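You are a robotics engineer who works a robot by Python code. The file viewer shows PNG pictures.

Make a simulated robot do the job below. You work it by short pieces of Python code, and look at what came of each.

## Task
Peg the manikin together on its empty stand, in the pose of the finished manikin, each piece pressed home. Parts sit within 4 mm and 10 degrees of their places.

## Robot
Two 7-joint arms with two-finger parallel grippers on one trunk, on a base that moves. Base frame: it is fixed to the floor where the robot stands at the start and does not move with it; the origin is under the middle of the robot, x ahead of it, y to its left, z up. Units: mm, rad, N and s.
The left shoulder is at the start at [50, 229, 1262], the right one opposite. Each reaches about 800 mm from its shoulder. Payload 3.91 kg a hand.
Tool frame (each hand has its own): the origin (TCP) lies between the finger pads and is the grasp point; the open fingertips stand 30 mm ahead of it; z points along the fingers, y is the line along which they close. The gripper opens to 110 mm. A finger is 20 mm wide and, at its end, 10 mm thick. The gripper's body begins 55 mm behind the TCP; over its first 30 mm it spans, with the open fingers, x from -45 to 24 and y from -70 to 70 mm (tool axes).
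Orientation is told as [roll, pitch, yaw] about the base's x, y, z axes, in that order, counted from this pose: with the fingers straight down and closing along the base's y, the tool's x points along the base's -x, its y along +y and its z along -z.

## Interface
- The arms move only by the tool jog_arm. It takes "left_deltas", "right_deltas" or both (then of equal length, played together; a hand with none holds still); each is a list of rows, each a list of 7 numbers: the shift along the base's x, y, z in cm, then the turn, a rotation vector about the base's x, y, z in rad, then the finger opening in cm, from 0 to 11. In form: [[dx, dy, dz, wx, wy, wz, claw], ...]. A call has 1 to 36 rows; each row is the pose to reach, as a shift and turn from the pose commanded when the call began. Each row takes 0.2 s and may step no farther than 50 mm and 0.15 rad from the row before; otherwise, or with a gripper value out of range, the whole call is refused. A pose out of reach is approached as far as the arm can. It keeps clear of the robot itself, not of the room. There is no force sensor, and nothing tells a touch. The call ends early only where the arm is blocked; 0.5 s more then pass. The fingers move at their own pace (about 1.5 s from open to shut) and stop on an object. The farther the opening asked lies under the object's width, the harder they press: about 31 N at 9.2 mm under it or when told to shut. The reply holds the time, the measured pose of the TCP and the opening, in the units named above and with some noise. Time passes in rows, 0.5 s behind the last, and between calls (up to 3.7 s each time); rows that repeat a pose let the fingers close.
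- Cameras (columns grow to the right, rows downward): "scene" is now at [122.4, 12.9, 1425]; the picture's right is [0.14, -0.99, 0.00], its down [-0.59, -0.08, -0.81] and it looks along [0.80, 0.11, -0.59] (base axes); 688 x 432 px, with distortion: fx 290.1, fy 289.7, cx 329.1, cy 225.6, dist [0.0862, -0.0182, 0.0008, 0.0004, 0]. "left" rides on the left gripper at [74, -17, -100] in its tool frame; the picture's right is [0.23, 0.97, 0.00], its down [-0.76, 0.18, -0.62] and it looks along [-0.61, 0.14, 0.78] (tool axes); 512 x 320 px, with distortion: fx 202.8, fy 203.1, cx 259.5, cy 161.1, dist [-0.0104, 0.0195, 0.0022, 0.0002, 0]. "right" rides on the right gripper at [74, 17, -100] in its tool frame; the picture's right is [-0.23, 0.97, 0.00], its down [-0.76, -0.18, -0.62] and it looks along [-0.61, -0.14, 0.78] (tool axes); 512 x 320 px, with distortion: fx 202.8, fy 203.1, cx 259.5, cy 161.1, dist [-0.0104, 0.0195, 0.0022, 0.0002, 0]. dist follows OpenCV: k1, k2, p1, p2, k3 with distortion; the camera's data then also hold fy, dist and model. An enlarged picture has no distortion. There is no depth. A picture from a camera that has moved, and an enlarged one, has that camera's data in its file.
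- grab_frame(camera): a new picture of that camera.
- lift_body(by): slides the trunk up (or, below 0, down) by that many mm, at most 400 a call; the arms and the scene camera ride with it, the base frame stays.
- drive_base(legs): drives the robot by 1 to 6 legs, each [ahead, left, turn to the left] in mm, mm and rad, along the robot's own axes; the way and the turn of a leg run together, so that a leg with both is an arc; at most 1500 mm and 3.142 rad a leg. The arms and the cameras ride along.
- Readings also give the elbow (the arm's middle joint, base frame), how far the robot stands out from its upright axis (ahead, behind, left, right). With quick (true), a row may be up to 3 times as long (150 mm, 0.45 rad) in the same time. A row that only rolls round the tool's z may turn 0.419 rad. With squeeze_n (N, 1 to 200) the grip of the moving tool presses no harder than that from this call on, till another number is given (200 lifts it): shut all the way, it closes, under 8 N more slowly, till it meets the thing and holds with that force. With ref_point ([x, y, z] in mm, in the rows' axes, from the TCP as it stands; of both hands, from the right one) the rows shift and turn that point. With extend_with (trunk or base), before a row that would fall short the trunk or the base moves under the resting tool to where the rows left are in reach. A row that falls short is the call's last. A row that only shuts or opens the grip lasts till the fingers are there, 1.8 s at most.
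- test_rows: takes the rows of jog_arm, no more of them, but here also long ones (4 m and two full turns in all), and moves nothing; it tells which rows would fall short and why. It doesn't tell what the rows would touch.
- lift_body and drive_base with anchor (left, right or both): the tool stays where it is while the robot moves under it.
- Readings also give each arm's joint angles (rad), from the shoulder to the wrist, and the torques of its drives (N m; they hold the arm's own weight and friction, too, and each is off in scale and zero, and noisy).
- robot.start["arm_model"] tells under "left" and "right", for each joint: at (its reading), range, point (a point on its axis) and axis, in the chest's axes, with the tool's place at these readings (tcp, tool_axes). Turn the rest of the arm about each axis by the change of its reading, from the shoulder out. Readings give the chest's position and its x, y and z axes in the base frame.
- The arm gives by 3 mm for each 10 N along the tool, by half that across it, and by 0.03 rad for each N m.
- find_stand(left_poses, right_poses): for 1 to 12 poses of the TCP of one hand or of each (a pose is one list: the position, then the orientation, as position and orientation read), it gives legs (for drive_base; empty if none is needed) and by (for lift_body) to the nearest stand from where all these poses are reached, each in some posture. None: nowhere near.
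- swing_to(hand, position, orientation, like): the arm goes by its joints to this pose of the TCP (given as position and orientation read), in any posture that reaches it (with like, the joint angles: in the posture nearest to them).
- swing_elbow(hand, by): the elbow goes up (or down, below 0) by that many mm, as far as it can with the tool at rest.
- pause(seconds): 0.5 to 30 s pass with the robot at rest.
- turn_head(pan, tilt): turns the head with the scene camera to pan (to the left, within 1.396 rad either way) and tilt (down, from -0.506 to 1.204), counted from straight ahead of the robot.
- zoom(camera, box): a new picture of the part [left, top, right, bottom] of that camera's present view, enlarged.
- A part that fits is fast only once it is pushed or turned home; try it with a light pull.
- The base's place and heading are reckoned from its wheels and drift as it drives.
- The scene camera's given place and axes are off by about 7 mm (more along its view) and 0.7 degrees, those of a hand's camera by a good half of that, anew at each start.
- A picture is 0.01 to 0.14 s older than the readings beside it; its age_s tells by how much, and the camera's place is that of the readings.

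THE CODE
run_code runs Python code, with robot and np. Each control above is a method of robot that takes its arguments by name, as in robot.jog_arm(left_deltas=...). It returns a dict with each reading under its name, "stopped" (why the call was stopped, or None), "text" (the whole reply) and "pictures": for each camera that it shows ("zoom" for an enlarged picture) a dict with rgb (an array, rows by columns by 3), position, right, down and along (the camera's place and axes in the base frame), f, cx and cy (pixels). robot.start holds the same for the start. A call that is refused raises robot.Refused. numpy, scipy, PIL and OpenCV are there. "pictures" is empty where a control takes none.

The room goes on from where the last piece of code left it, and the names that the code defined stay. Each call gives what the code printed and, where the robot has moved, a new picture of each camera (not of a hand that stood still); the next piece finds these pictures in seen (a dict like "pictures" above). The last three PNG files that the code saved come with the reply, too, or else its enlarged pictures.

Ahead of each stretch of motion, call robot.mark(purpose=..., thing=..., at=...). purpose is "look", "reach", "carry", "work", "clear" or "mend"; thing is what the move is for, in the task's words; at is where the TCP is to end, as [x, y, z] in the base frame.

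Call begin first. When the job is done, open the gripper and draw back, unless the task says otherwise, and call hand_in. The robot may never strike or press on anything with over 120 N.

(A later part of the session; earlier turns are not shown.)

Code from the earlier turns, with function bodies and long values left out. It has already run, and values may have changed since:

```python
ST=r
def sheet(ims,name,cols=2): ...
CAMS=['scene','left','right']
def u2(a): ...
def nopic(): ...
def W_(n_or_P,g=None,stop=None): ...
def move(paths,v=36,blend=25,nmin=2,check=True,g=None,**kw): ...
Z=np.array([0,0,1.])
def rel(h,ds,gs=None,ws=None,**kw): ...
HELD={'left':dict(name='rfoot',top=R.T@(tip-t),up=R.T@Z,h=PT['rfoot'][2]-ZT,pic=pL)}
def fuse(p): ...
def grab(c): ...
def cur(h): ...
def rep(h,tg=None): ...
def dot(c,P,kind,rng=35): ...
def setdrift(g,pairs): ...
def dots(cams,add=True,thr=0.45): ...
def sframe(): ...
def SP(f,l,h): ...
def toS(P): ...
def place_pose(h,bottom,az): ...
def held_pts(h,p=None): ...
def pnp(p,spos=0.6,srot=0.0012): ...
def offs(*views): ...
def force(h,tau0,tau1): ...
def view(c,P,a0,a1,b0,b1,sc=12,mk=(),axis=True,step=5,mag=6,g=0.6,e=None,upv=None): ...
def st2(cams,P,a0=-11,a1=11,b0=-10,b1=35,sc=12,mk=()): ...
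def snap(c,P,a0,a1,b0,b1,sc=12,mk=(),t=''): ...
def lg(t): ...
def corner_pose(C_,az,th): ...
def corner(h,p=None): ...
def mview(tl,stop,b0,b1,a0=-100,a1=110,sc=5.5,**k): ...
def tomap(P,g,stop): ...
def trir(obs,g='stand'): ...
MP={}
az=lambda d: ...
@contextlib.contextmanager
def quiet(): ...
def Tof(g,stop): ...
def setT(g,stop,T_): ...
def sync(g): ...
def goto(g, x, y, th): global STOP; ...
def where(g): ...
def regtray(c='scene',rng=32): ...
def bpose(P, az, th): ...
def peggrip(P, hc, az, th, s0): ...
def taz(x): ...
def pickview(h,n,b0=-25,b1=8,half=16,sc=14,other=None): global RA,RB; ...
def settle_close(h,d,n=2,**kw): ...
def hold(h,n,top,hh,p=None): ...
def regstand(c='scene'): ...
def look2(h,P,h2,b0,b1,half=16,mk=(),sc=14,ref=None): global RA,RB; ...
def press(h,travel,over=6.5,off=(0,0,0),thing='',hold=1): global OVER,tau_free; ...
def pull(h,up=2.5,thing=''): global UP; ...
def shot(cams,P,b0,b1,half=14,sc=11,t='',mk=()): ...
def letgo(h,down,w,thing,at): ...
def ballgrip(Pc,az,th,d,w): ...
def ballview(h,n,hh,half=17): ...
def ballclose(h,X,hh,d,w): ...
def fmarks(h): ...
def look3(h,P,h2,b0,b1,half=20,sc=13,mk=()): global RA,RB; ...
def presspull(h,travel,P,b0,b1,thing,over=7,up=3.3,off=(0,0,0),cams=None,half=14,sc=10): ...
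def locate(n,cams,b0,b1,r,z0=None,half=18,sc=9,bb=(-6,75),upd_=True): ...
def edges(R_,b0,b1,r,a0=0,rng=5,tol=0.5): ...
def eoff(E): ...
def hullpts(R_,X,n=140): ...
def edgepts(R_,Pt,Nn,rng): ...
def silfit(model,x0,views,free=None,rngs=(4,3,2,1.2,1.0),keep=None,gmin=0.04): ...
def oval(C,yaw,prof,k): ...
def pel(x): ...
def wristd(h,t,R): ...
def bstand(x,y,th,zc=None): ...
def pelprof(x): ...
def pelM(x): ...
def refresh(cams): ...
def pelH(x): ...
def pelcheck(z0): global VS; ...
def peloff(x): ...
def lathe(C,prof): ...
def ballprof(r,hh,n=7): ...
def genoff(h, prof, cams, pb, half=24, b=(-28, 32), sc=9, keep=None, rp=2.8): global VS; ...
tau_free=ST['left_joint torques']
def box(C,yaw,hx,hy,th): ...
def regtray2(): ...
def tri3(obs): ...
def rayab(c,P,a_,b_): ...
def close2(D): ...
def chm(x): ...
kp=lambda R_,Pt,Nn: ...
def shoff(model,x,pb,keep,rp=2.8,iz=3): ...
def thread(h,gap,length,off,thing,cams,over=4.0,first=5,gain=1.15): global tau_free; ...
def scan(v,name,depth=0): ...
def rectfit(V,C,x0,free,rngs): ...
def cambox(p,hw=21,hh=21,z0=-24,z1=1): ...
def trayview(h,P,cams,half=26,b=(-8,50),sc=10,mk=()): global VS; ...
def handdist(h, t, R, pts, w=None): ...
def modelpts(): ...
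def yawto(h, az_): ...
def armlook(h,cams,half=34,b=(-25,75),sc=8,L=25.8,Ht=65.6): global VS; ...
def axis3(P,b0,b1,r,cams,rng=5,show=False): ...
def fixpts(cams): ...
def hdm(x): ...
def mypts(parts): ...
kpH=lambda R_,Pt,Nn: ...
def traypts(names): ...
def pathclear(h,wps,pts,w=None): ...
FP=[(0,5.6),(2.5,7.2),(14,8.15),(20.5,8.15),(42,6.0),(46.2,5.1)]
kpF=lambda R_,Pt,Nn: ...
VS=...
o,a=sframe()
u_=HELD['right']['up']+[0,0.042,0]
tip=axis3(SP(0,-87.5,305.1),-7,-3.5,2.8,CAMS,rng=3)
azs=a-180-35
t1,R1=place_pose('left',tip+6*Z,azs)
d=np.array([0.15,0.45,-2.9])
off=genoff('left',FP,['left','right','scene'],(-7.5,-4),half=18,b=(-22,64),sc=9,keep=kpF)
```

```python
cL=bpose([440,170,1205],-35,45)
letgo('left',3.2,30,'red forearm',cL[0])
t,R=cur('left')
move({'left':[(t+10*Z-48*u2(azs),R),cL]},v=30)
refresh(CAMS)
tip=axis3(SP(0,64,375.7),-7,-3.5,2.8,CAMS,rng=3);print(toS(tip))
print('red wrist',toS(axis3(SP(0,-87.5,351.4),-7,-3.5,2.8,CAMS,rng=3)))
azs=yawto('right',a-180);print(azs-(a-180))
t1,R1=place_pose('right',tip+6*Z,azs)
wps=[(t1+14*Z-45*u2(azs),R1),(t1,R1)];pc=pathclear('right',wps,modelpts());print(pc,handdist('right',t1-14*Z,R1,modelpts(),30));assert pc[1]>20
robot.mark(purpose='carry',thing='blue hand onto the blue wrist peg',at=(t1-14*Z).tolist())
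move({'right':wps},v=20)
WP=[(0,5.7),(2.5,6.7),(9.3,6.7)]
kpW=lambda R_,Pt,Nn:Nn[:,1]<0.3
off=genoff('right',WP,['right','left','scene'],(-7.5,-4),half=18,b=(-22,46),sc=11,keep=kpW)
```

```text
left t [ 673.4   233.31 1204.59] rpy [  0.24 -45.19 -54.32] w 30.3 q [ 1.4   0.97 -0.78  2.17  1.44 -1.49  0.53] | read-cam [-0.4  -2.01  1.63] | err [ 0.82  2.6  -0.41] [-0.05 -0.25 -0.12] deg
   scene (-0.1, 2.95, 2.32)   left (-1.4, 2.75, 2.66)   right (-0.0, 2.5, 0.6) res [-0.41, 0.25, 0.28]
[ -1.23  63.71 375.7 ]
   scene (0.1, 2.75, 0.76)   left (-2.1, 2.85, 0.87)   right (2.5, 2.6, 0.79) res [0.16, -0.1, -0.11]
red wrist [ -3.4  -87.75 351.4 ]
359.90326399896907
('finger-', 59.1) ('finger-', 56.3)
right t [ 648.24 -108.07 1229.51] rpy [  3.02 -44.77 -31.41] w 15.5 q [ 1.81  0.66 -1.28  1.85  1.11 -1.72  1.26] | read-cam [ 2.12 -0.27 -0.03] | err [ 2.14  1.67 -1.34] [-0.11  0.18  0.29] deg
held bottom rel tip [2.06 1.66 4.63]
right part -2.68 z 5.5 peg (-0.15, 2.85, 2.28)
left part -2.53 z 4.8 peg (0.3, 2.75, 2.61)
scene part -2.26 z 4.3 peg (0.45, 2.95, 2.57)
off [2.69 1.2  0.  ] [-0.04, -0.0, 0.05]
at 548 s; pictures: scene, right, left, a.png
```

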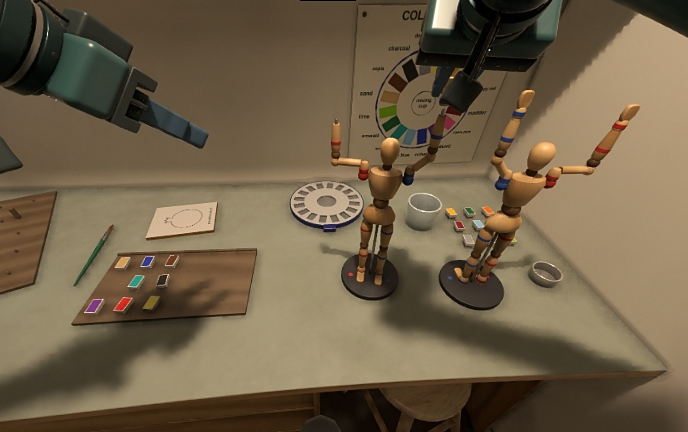

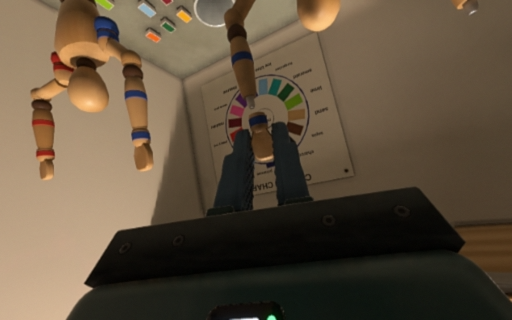

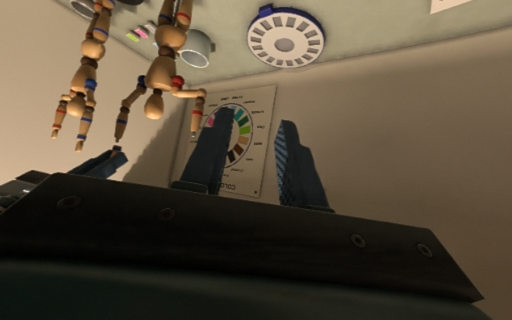

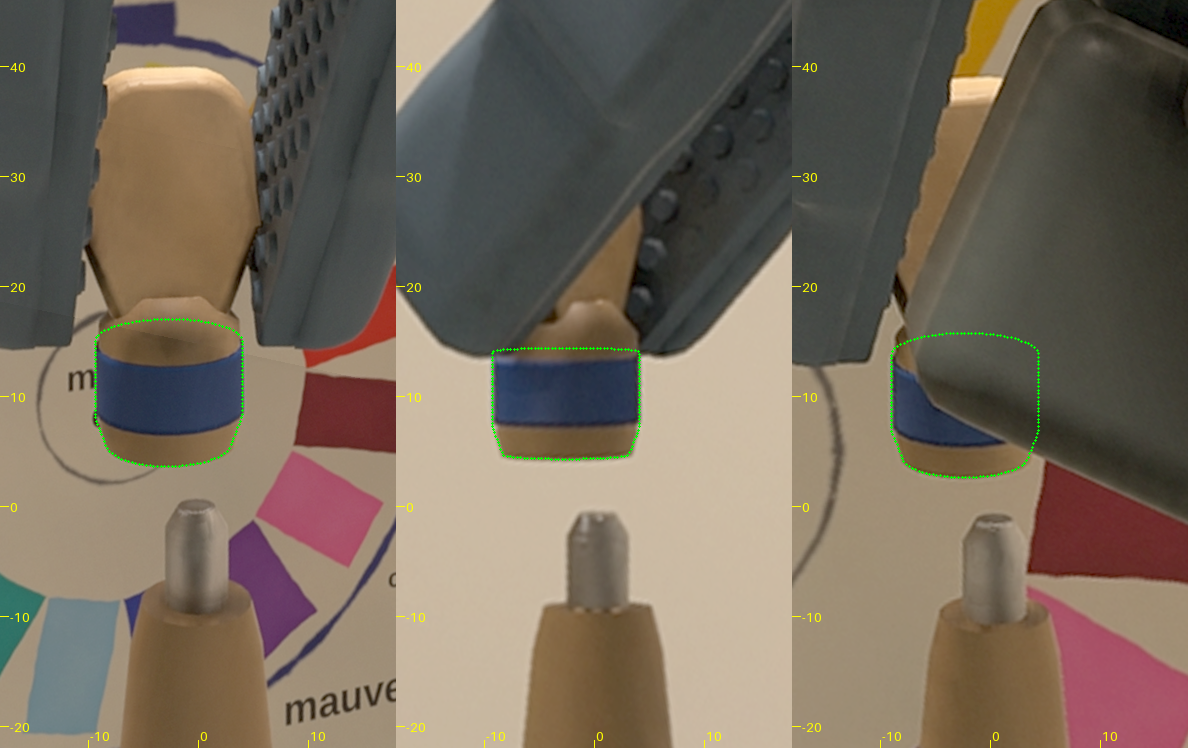

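```python
d=-off*0.7-2.6*Z
rel('right',[d*.6,d,d])
off=genoff('right',WP,['right','left','scene'],(-7.5,-4),half=18,b=(-22,46),sc=11,keep=kpW)
```

```text
held bottom rel tip [-1.21  0.48  3.13]
right part 0.19 z 4.0 peg (0.3, 2.9, 0.96)
left part 0.41 z 3.4 peg (0.25, 2.75, 2.59)
scene part 0.3 z 2.8 peg (0.4, 2.95, 2.57)
off [-0.21  0.3   0.  ] [-0.01, -0.0, 0.01]
at 548 s; pictures: scene, a.png
```

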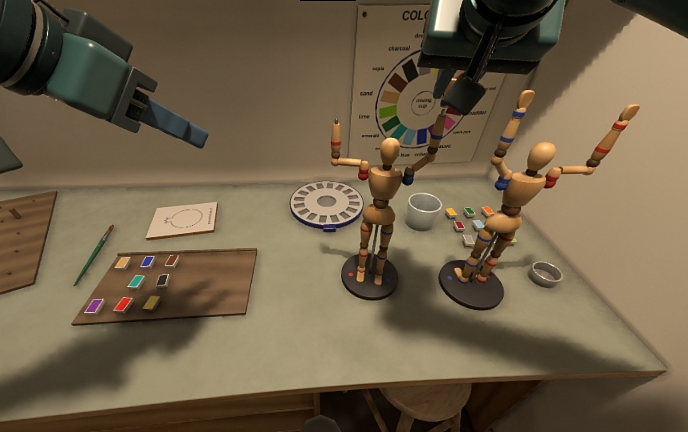

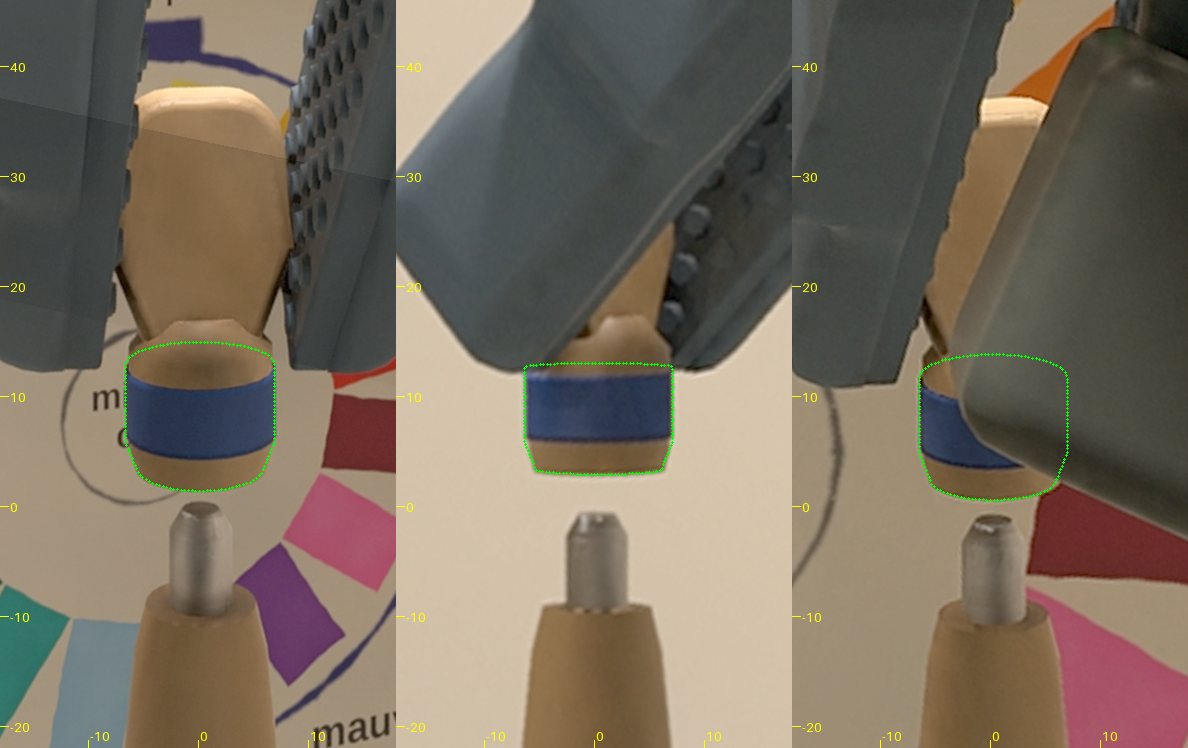

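```python
presspull('right',11.8,tip,-22,32,'blue hand',over=6,up=2.6,off=off*0.5,cams=['left','right'],half=18,sc=12)
```

```text
pressed F [ 2.31 -2.72  9.69]
pressed right held top, bottom in stand frame [  1.66  64.79 401.74] [  1.25  64.63 366.94]
pulled F [ 0.55 -2.03 -0.47]
pulled right held top, bottom in stand frame [  1.11  64.47 405.89] [  1.17  64.39 371.1 ]
at 551 s; pictures: scene, right, a.png
```

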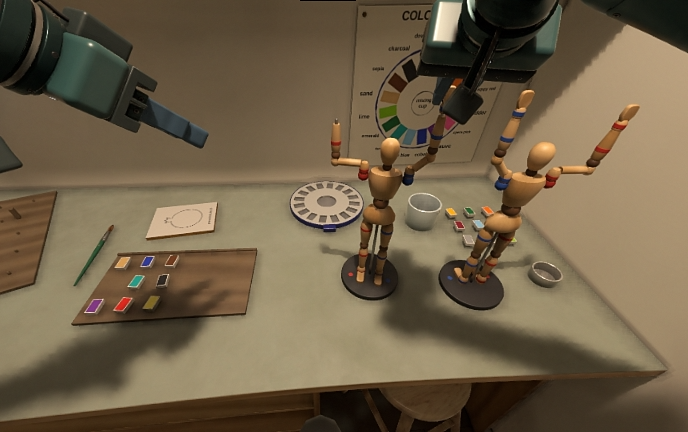

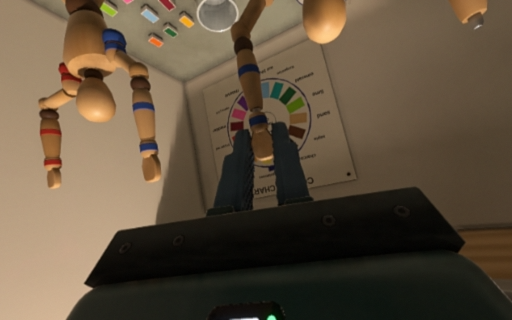

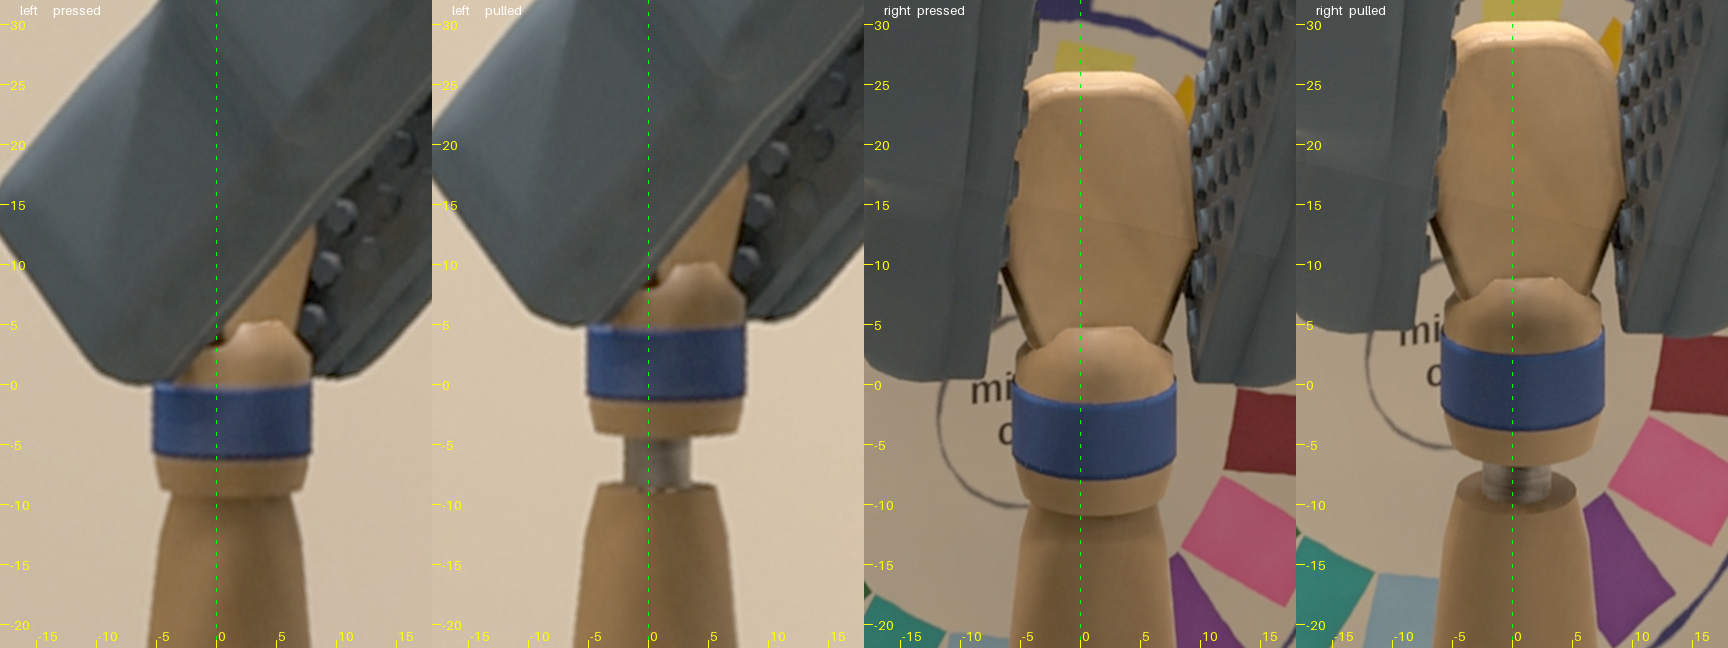

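```python
robot.mark(purpose='work',thing='blue hand lifted clear to be pressed home again',at=(cur('right')[0]+7*Z).tolist())
rel('right',[2.5*Z,5.5*Z,7*Z,7*Z])
off=genoff('right',WP,['right','left','scene'],(-7.5,-4),half=18,b=(-22,46),sc=11,keep=kpW)
```

```text
held bottom rel tip [-3.01  0.51  2.99]
right part 1.27 z 4.0 peg (2.85, 2.85, 0.84)
left part 1.82 z 4.1 peg (-0.25, 2.75, 2.6)
scene part 1.94 z 2.9 peg (-0.0, 3.0, 2.35)
off [-2.58  1.87  0.  ] [1.54, 0.21, -1.69]
at 552 s; pictures: scene, right, a.png
```

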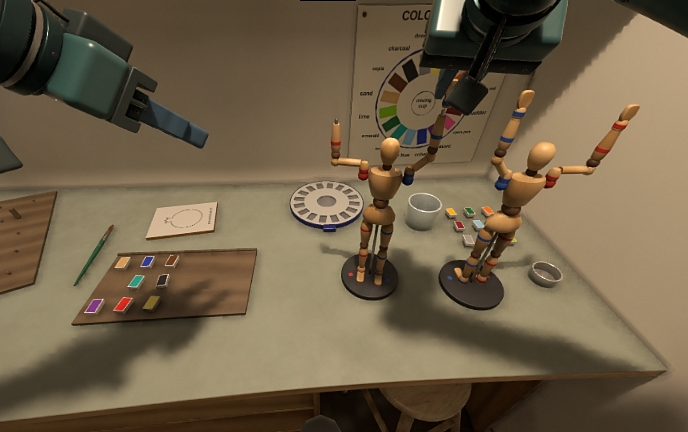

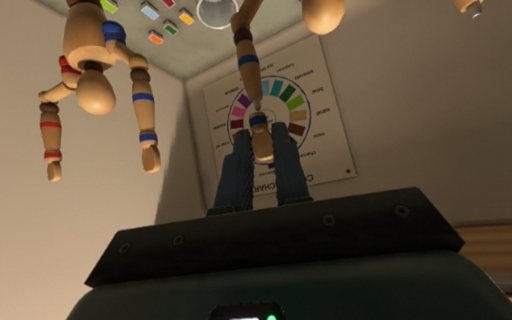

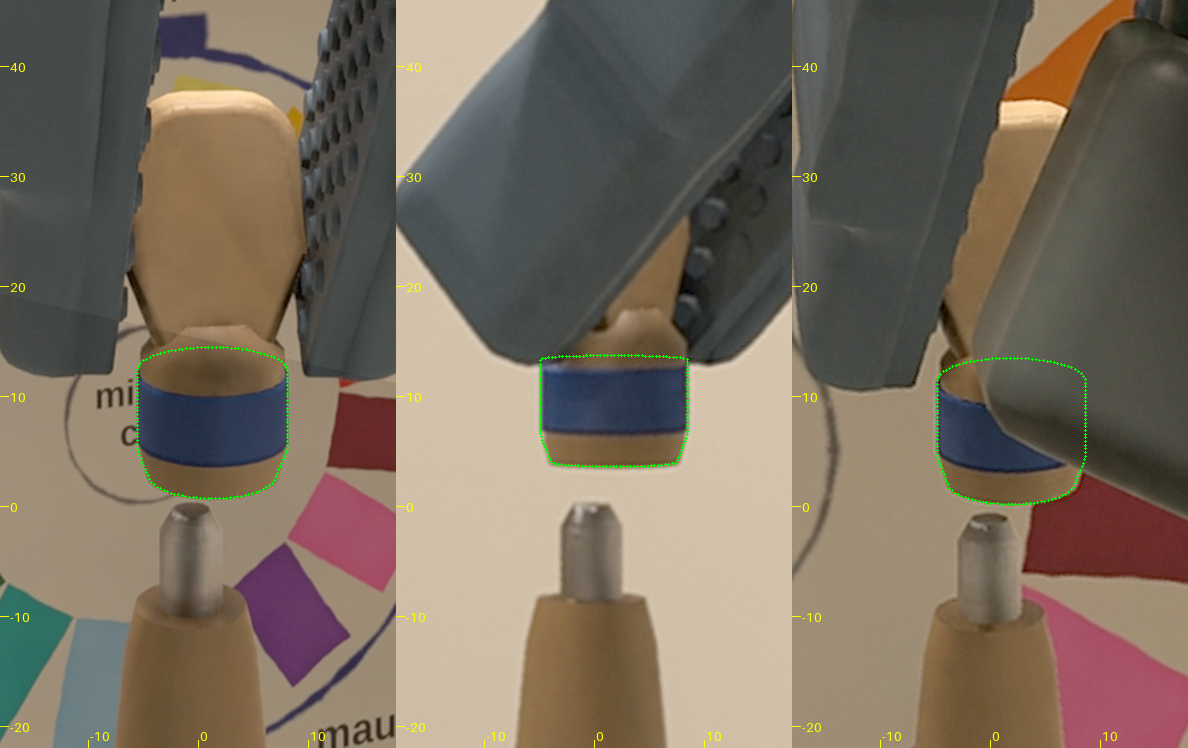

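```python
off=offs((VS[0],1.87),(VS[1],2.07),(VS[2],1.94));print(off)
d=-off*0.7-2.0*Z
rel('right',[d*.6,d,d])
off=genoff('right',WP,['right','left','scene'],(-7.5,-4),half=18,b=(-22,46),sc=11,keep=kpW)
```

```text
[-1.96 -0.9   0.  ]
held bottom rel tip [-1.13  0.05  0.12]
right part 0.51 z 1.1 peg (-0.1, 2.9, 0.77)
left part 0.32 z 1.7 peg (-0.25, 2.75, 2.65)
scene part 0.46 z 0.3 peg (-0.1, 2.95, 2.67)
off [-0.53 -0.33  0.  ] [-0.03, -0.0, 0.04]
at 553 s; pictures: scene, a.png
```

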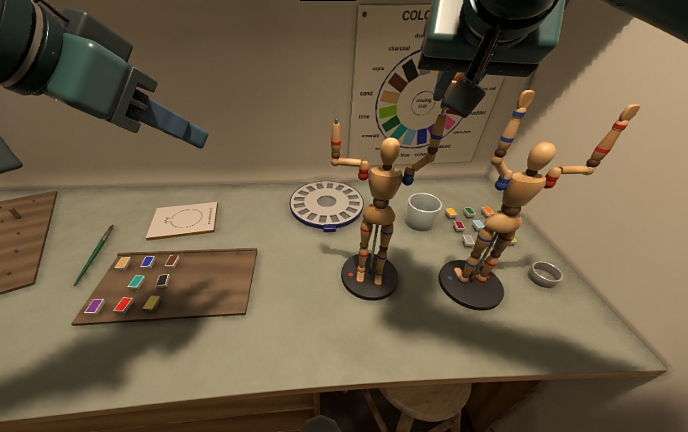

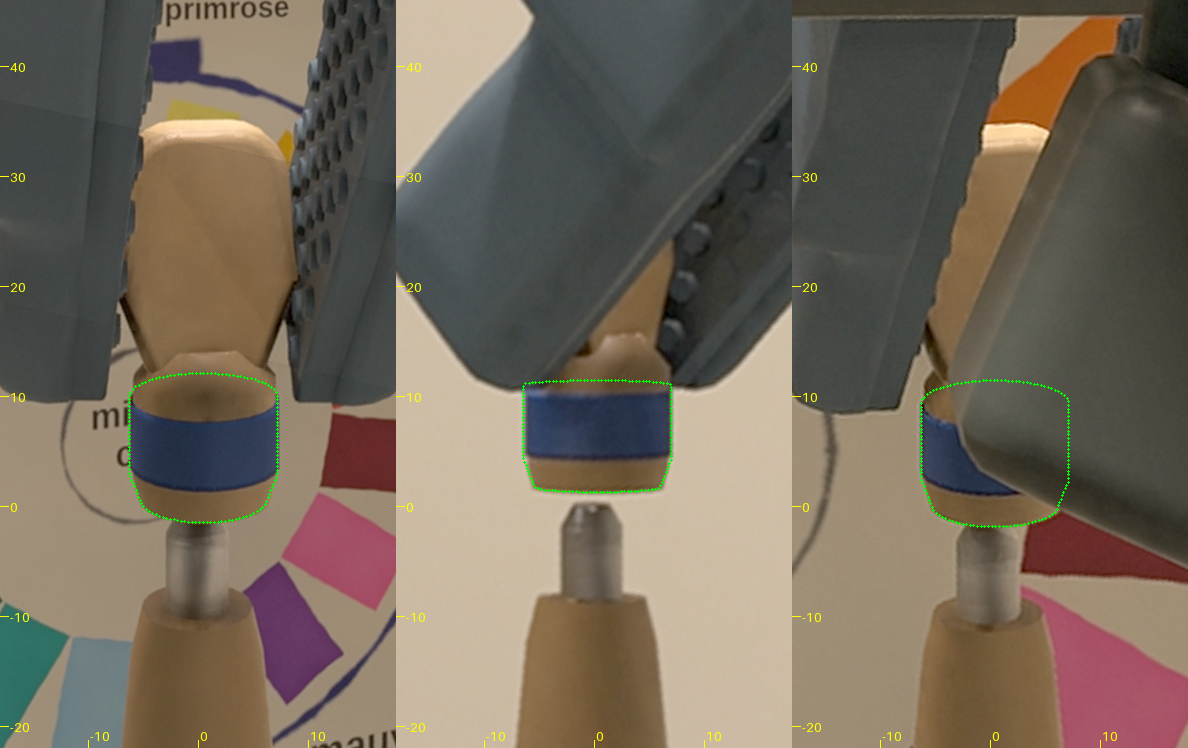

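```python
presspull('right',9.8,tip,-22,32,'blue hand',over=7,up=2.0,off=off,cams=['left','right'],half=18,sc=12)
```

```text
pressed F [ 1.34  0.72 11.32]
pressed right held top, bottom in stand frame [ -0.01  64.69 400.34] [ -0.32  64.49 365.54]
pulled F [ 0.01  2.33 -1.61]
pulled right held top, bottom in stand frame [ -0.81  63.24 400.79] [ -0.59  63.2  366.  ]
at 556 s; pictures: scene, right, a.png
```

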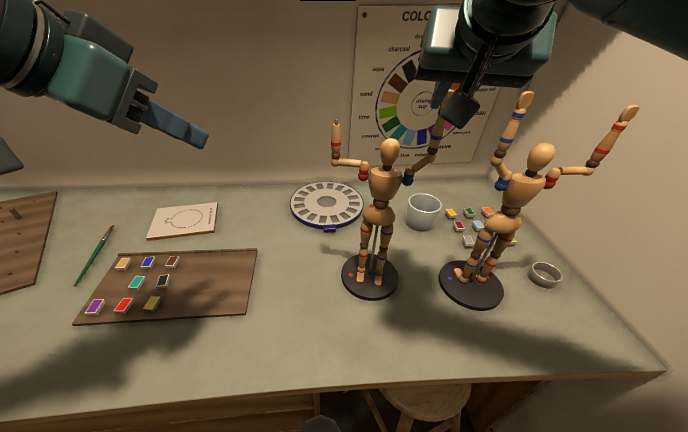

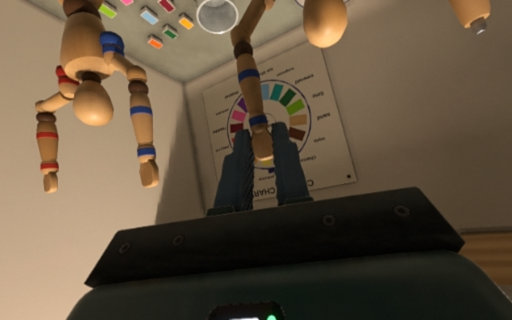

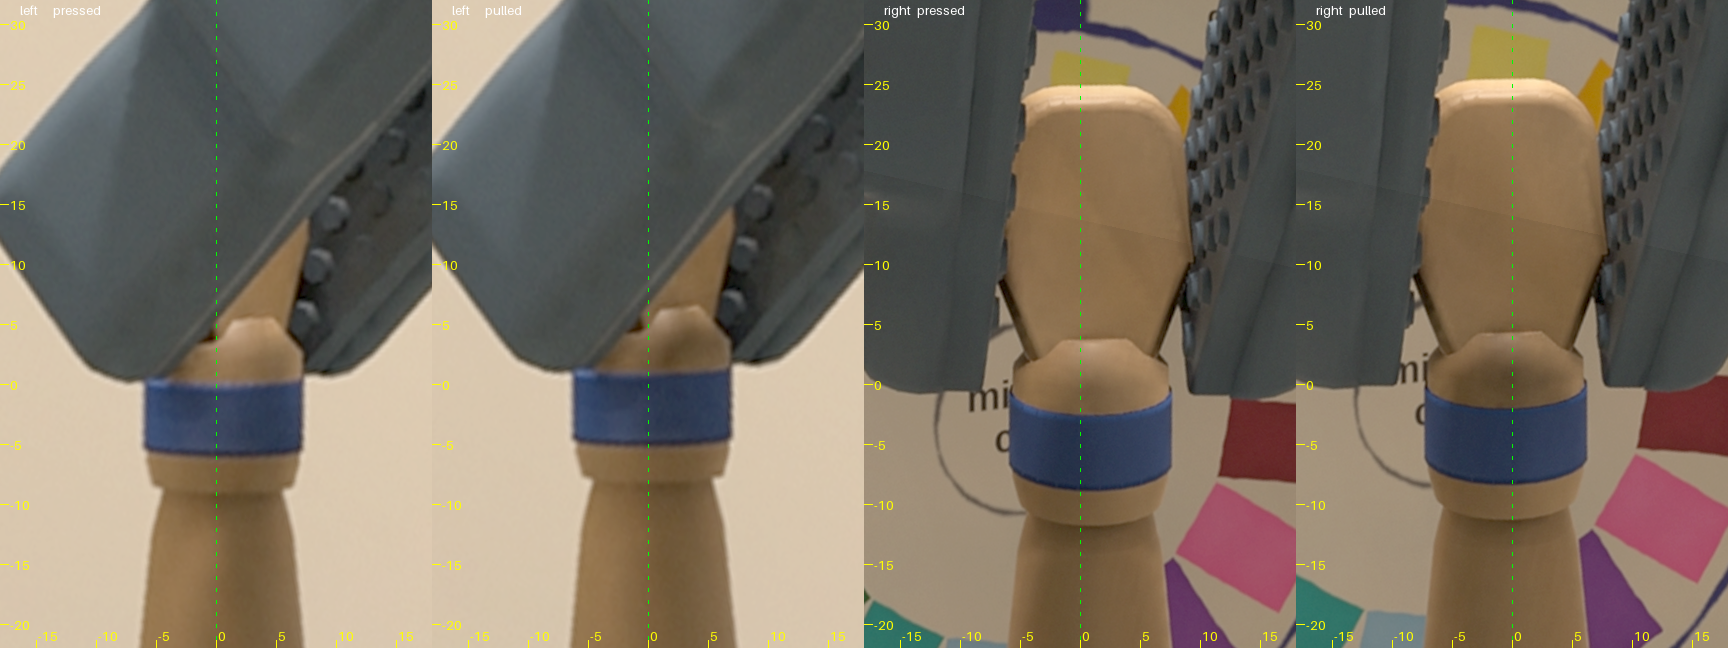

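```python
rel('right',[1.5*Z,2.2*Z,2.2*Z]);print(force('right',tau_free,ST['right_joint torques']))
sheet(shot(['left','right'],tip,-22,32,half=18,sc=12,t='pulled'),'a.png')
```

```text
[-0.06  0.42 -0.11]
pulled right held top, bottom in stand frame [ -2.04  64.28 406.29] [ -1.95  64.24 371.49]
at 557 s; pictures: scene, right, a.png
```

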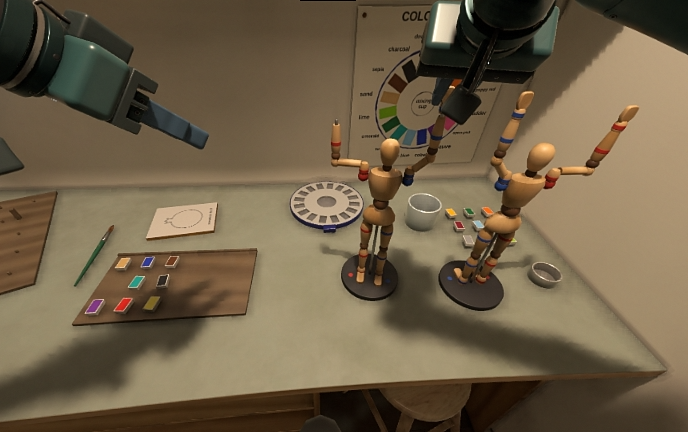

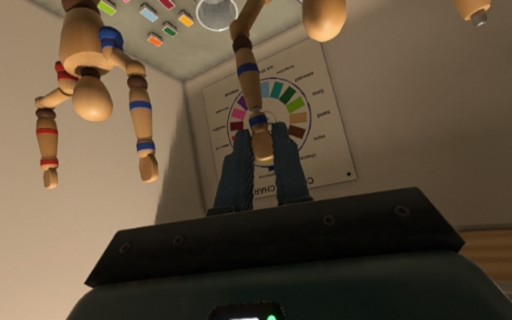

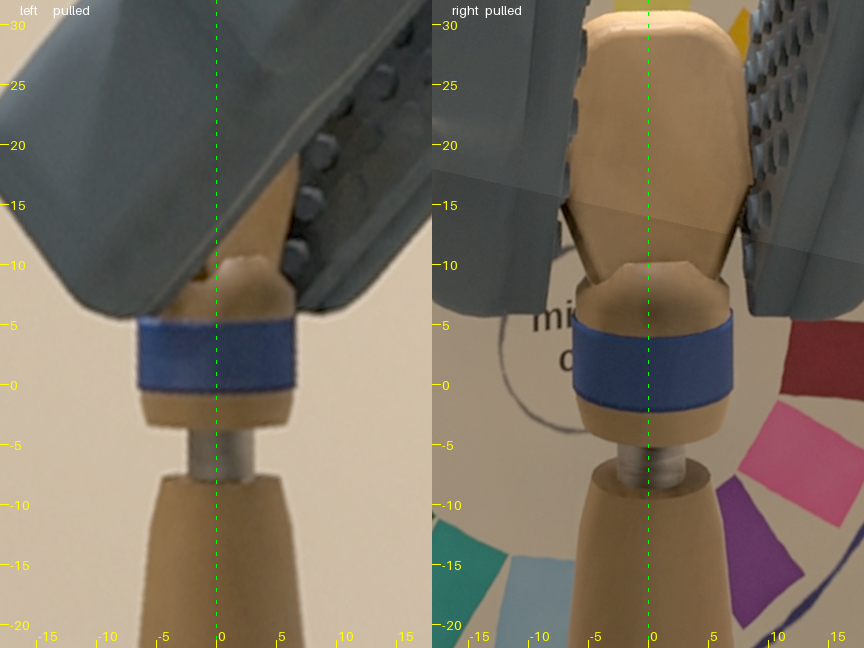

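```python
robot.mark(purpose='work',thing='blue hand lifted clear to be pressed home again',at=(cur('right')[0]+6*Z).tolist())
rel('right',[3*Z,6.5*Z,8.5*Z,8.5*Z,6.5*Z,6.5*Z])
off=genoff('right',WP,['right','left','scene'],(-7.5,-4),half=18,b=(-22,46),sc=11,keep=kpW)
```

```text
held bottom rel tip [0.28 0.14 1.24]
right part -0.33 z 2.2 peg (1.45, 2.7, 0.93)
left part 0.3 z 2.1 peg (1.0, 2.7, 2.87)
scene part 0.13 z 2.6 peg (0.35, 2.95, 2.68)
off [0.48 0.93 0.  ] [0.74, 0.09, -0.81]
at 558 s; pictures: scene, right, a.png
```

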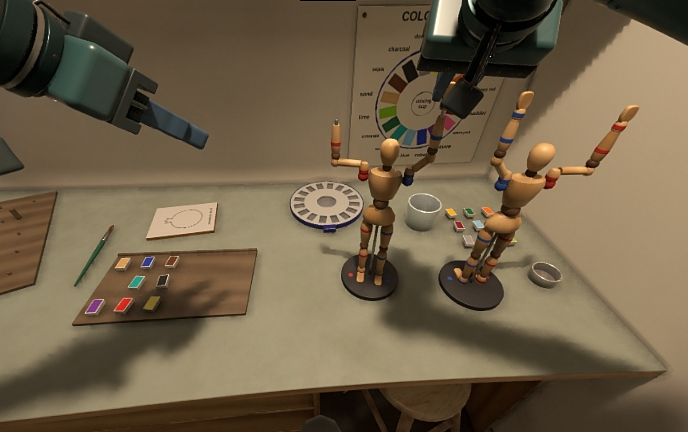

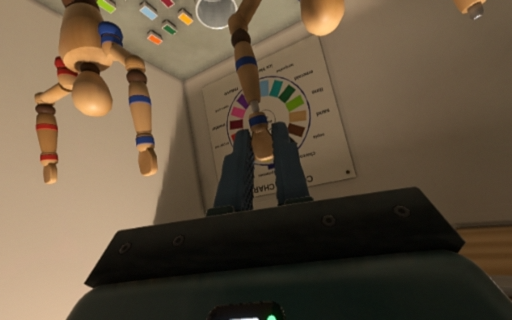

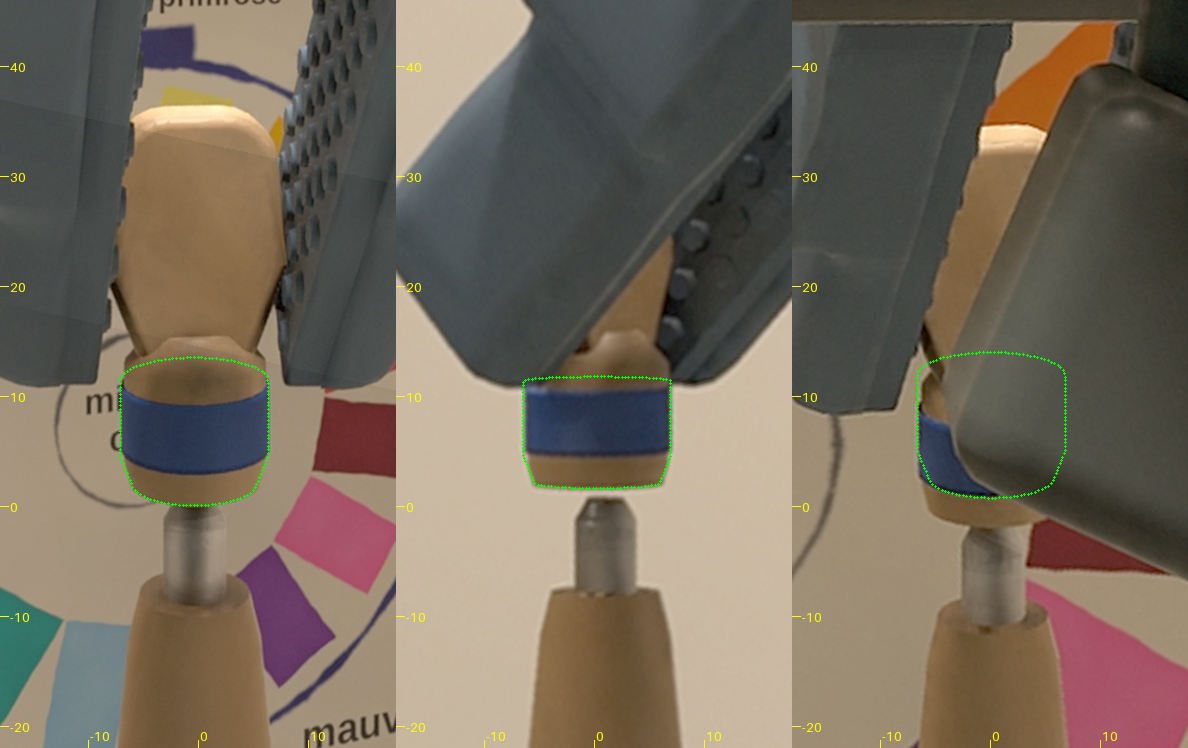

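```python
off=offs((VS[0],0.0),(VS[1],-0.7),(VS[2],-0.2));print(off)
tau_free=ST['right_joint torques'];A=shot(['left'],tip,-72,22,half=14,sc=9,t='free')
robot.mark(purpose='work',thing='blue hand pressed home',at=(cur('right')[0]-9.6*Z).tolist())
o_=-off*0.7
rel('right',[o_-k*Z for k in(0.8,3.5,6.5,9.6,12.5)]);print(force('right',tau_free,ST['right_joint torques']));A+=shot(['left'],tip,-72,22,half=14,sc=9,t='+3')
rel('right',[-k*Z for k in(2.5,5,5.8,5.8,5.8)]);print(force('right',tau_free,ST['right_joint torques']));A+=shot(['left','right'],tip,-72,22,half=14,sc=9,t='+8.7')
sheet(A,'a.png',cols=len(A))
```

```text
[ 0.79 -0.49  0.  ]
[-1.96 -1.1   4.74]
[-4.27 -3.97 15.54]
+8.7 right held top, bottom in stand frame [  1.05  64.   400.64] [  0.32  63.85 365.85]
at 560 s; pictures: scene, right, a.png
```

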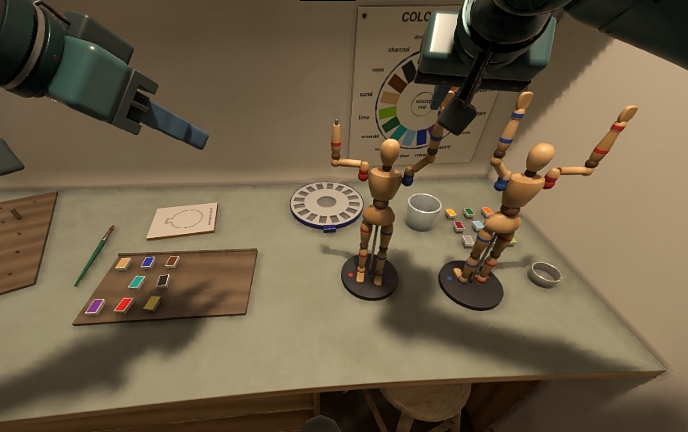

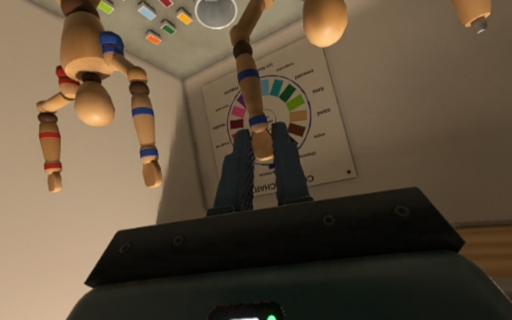

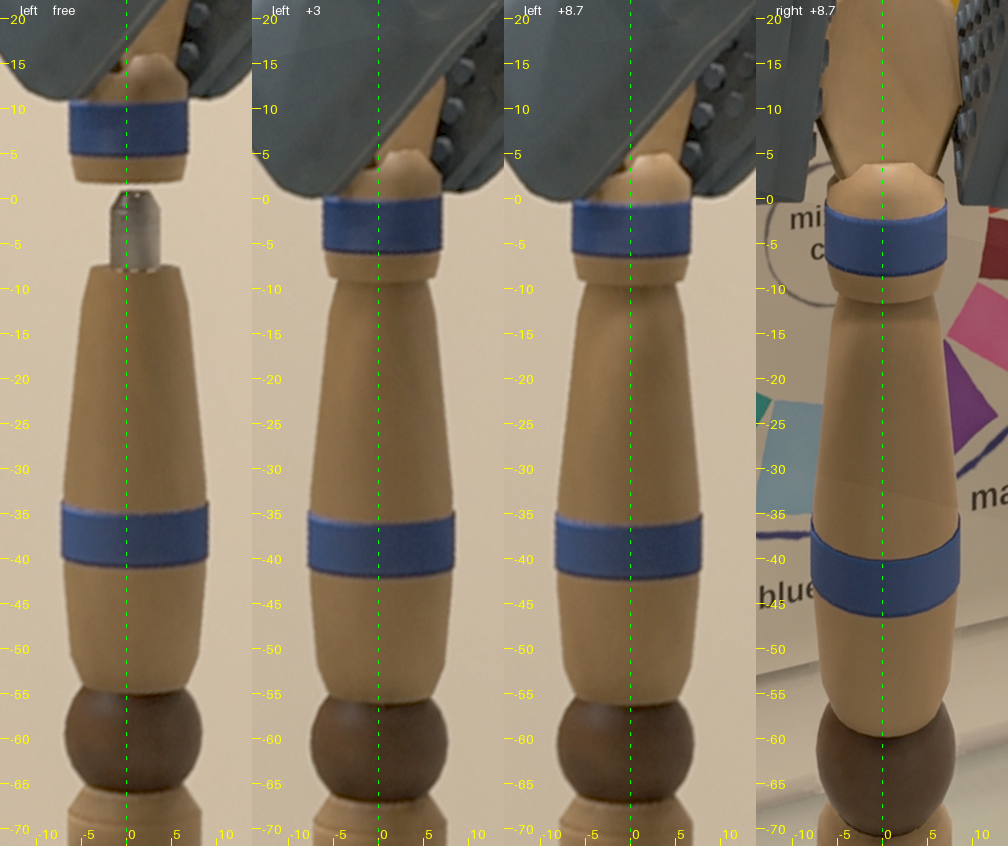

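```python
robot.mark(purpose='work',thing='light pull on the blue hand',at=(cur('right')[0]+1*Z).tolist())
rel('right',[k*Z for k in(3.5,7,9.5,10.4,10.4)]);print(force('right',tau_free,ST['right_joint torques']))
A=shot(['left','right'],tip,-72,22,half=14,sc=9,t='pull 1.7')
sheet(A,'a.png',cols=len(A))
```

```text
[-1.94 -0.8  -2.18]
pull 1.7 right held top, bottom in stand frame [  0.63  63.38 402.34] [  0.63  63.31 367.54]
at 561 s; pictures: scene, a.png
```

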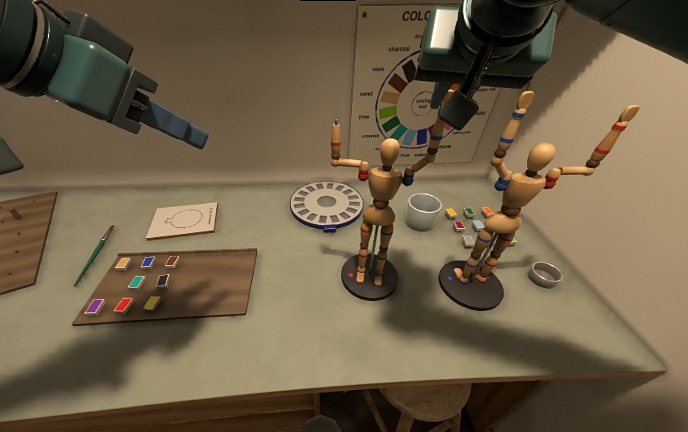

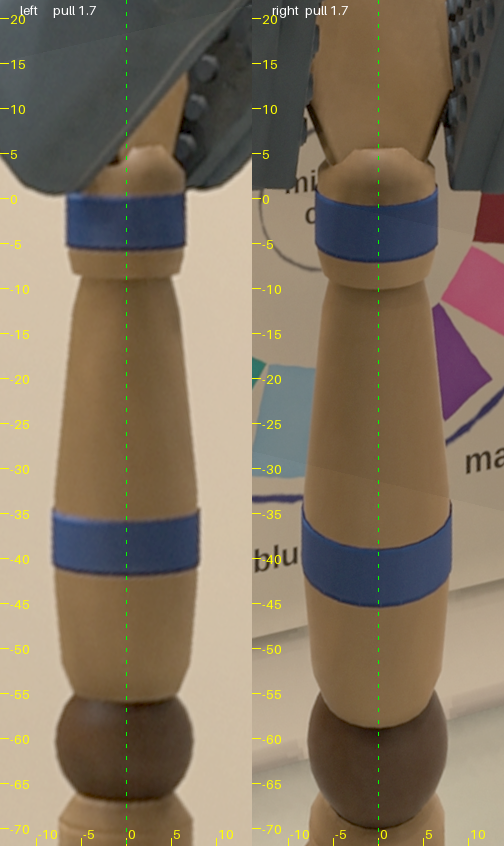

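```python
A=[]
for k in range(3):
    rel('right',[0.7*Z,0.7*Z]);Fs=[force('right',tau_free,ST['right_joint torques'])]
    print(k,Fs[0]);A+=shot(['left'],tip,-22,22,half=14,sc=12,t='%.1f N'%Fs[0][2])
    if Fs[0][2]<-4.2 or Fs[0][2]>-1.2: break
sheet(A,'a.png',cols=len(A))
```

```text
0 [-3.6   0.24 -5.9 ]
at 562 s; pictures: scene, a.png
```

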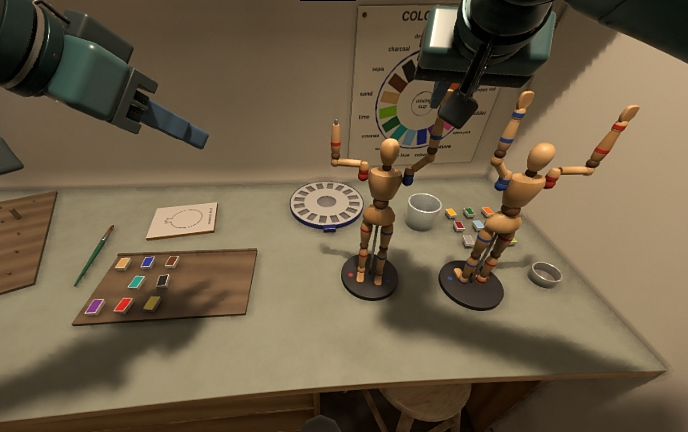

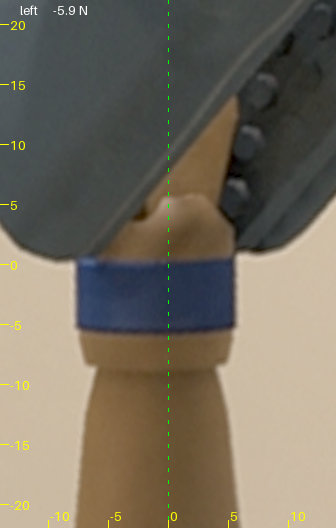

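```python
for i in range(3):
    r=robot.grab_frame(camera='left');print([k for k in r if k!='pictures'][:6],r.get('right_joint torques'),r.get('clock'))
print(ST['right_joint torques'],tau_free);nopic()
```

```text
['stopped', 'text', 'taken'] None None
['stopped', 'text', 'taken'] None None
['stopped', 'text', 'taken'] None None
[13.77, 1.53, 8.78, -0.9, -1.23, 0.41, 0.05] [10.95, 2.04, 6.77, 0.38, -0.46, 0.35, 0.12]
at 562 s; pictures: dummy.png
```

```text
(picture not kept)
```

```python
cR=bpose([410,-240,1205],5,45)
letgo('right',2.2,30,'blue hand',cR[0])
t,R=cur('right')
wps=[(t+8*Z-48*u2(azs),R),cR];print(pathclear('right',wps,modelpts()))
move({'right':wps},v=30)
regstand();o,a=sframe();refresh(CAMS)
def survey(cams=CAMS):
    for n,P,r_,bb in(('waist',SP(0,0,206.3),14.2,(-1,1)),('neck',SP(0,0,279),7.65,(-1,1)),('head',SP(0,0,309),15.3,(-1.5,1.5)),('shB',SP(0,37.6,268.5),8.2,(-1.5,1.5)),('foreB',SP(0,63.8,338),8.2,(-2,2)),('wrB',SP(0,63.8,373),6.7,(-1.5,1.5)),('shR',SP(0,-37.6,268.5),8.2,(-1.5,1.5)),('foreR',SP(0,-87.7,314),8.2,(-2,2)),('topR',SP(0,-87.7,338),6.2,(-2,2))):
        print('%-6s'%n,end='');print('      ->',toS(axis3(P,*bb,r_,cams,rng=4.5)))
survey()
VS=[view(c,SP(0,-10,300),-100,95,-110,110,sc=3.2,step=20) for c in CAMS]
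sheet([V.im for V in VS],'a.png',cols=3)
```

```text
('finger-', 57.1)
right t [ 509.64 -147.05 1205.04] rpy [ -0.14 -45.12 -13.99] w 29.4 q [ 1.72  1.19 -1.09  2.34  1.36 -1.59  1.03] | read-cam [ 0.51 -0.7  -0.48] | err [-0.94  0.08  0.04] [-0.13 -0.09 -0.07] deg
drift [-180.54 -119.63] -14.10132172090693
dot gap 84.012242200589 robot in map [330.06 206.85  -0.09]
waist    scene (-0.2, 14.25, 4.71)   left (-1.55, 14.25, 1.92)   right (0.85, 14.3, 3.31) res [-0.11, 0.07, 0.07]
      -> [ -1.83  -0.23 206.3 ]
neck     scene (0.35, 7.55, 3.51)   left (-0.9, 7.5, 4.37)   right (1.1, 7.55, 3.64) res [-0.08, 0.05, 0.06]
      -> [ -1.49   0.32 279.  ]
head     scene (-1.4, 15.45, 0.93)   left (-1.1, 15.1, 1.53)   right (1.35, 15.25, 0.87) res [0.86, -0.55, -0.6]
      -> [ -1.85  -0.47 309.  ]
shB      scene (0.25, 8.1, 6.13)   left (-1.1, 8.15, 3.59)   right (0.9, 8.25, 2.29) res [-0.17, 0.11, 0.12]
      -> [ -1.53  37.87 268.5 ]
foreB    scene (0.1, 8.3, 2.19)   left (-1.2, 8.15, 3.56)   right (1.0, 8.2, 3.07) res [-0.09, 0.05, 0.06]
      -> [ -1.71  64.13 338.  ]
wrB      scene (0.1, 6.8, 3.72)   left (-1.3, 6.6, 3.75)   right (0.95, 6.7, 2.03) res [-0.14, 0.09, 0.09]
      -> [ -1.77  64.09 373.  ]
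shR      scene (0.4, 8.15, 6.18)   left (-1.2, 8.05, 1.94)   right (1.4, 8.15, 4.12) res [-0.1, 0.06, 0.07]
      -> [ -1.94 -37.39 268.5 ]
foreR    scene (0.45, 8.2, 4.16)   left (-1.3, 8.15, 2.35)   right (1.7, 8.15, 2.99) res [-0.04, 0.03, 0.03]
      -> [ -2.26 -87.65 314.  ]
topR     scene (0.45, 6.05, 0.61)   left (-1.3, 6.1, 1.33)   right (1.75, 6.1, 1.1) res [-0.02, 0.01, 0.02]
      -> [ -2.3  -87.63 338.  ]
at 564 s; pictures: scene, right, a.png
```

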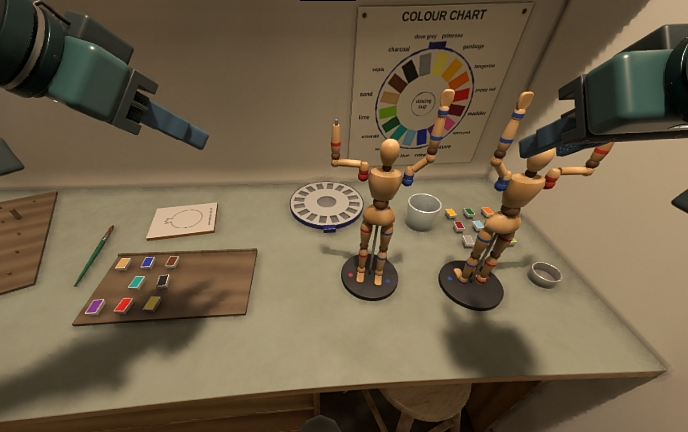

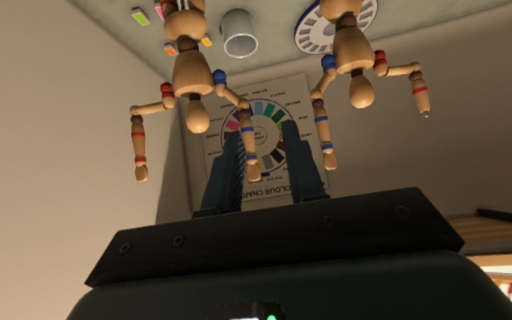

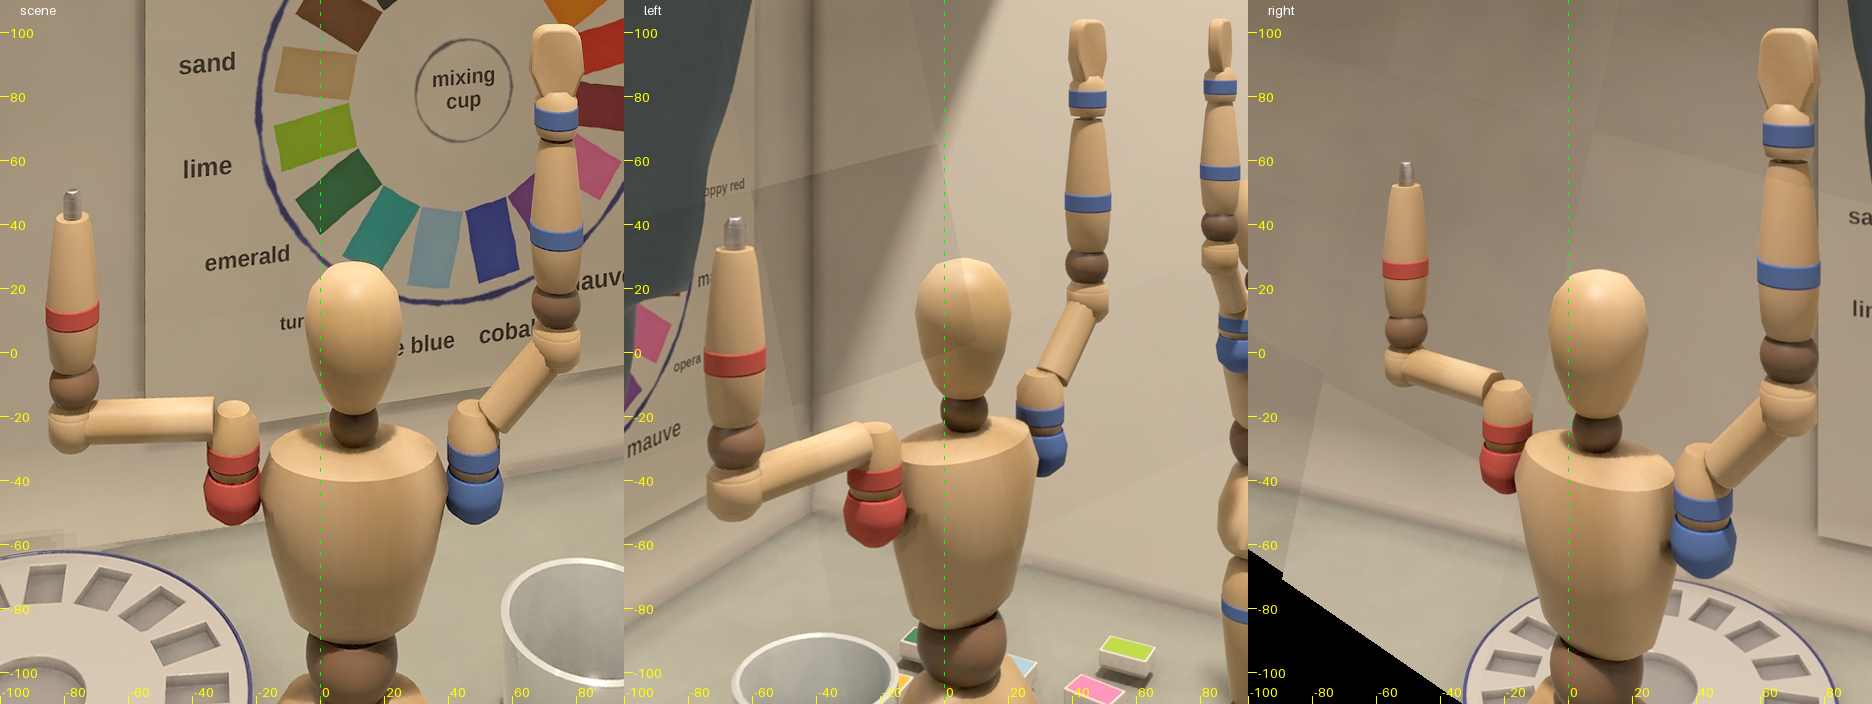

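```python
Pw=axis3(SP(-1.7,64,373),-1.5,1.5,6.7,CAMS,rng=3)
Pm=axis3(W_(MP['wrB'],'stand')+W_([-6,2.3,0],'stand')-W_([0,0,0],'stand'),-1.5,1.5,6.7,CAMS,rng=5)
ims=[]
for P in(Pw,Pm):
    for c in CAMS:
        V=view(c,P,-10,10,-42,12,sc=15,step=5,axis=False);ims.append(V.im)
sheet(ims,'a.png',cols=6);print(Pw,Pm)
```

```text
scene (0.25, 6.85, 3.82)   left (-0.1, 6.65, 3.69)   right (0.05, 6.75, 2.03) res [-0.15, 0.09, 0.1]
   scene (-0.95, 6.65, 2.49)   left (-3.35, 6.65, 3.76)   right (0.7, 6.6, 2.18) res [-0.18, 0.09, 0.12]
[ 660.03 -116.8  1184.  ] [ 617.48 -204.28 1182.86]
at 564 s; pictures: a.png
```

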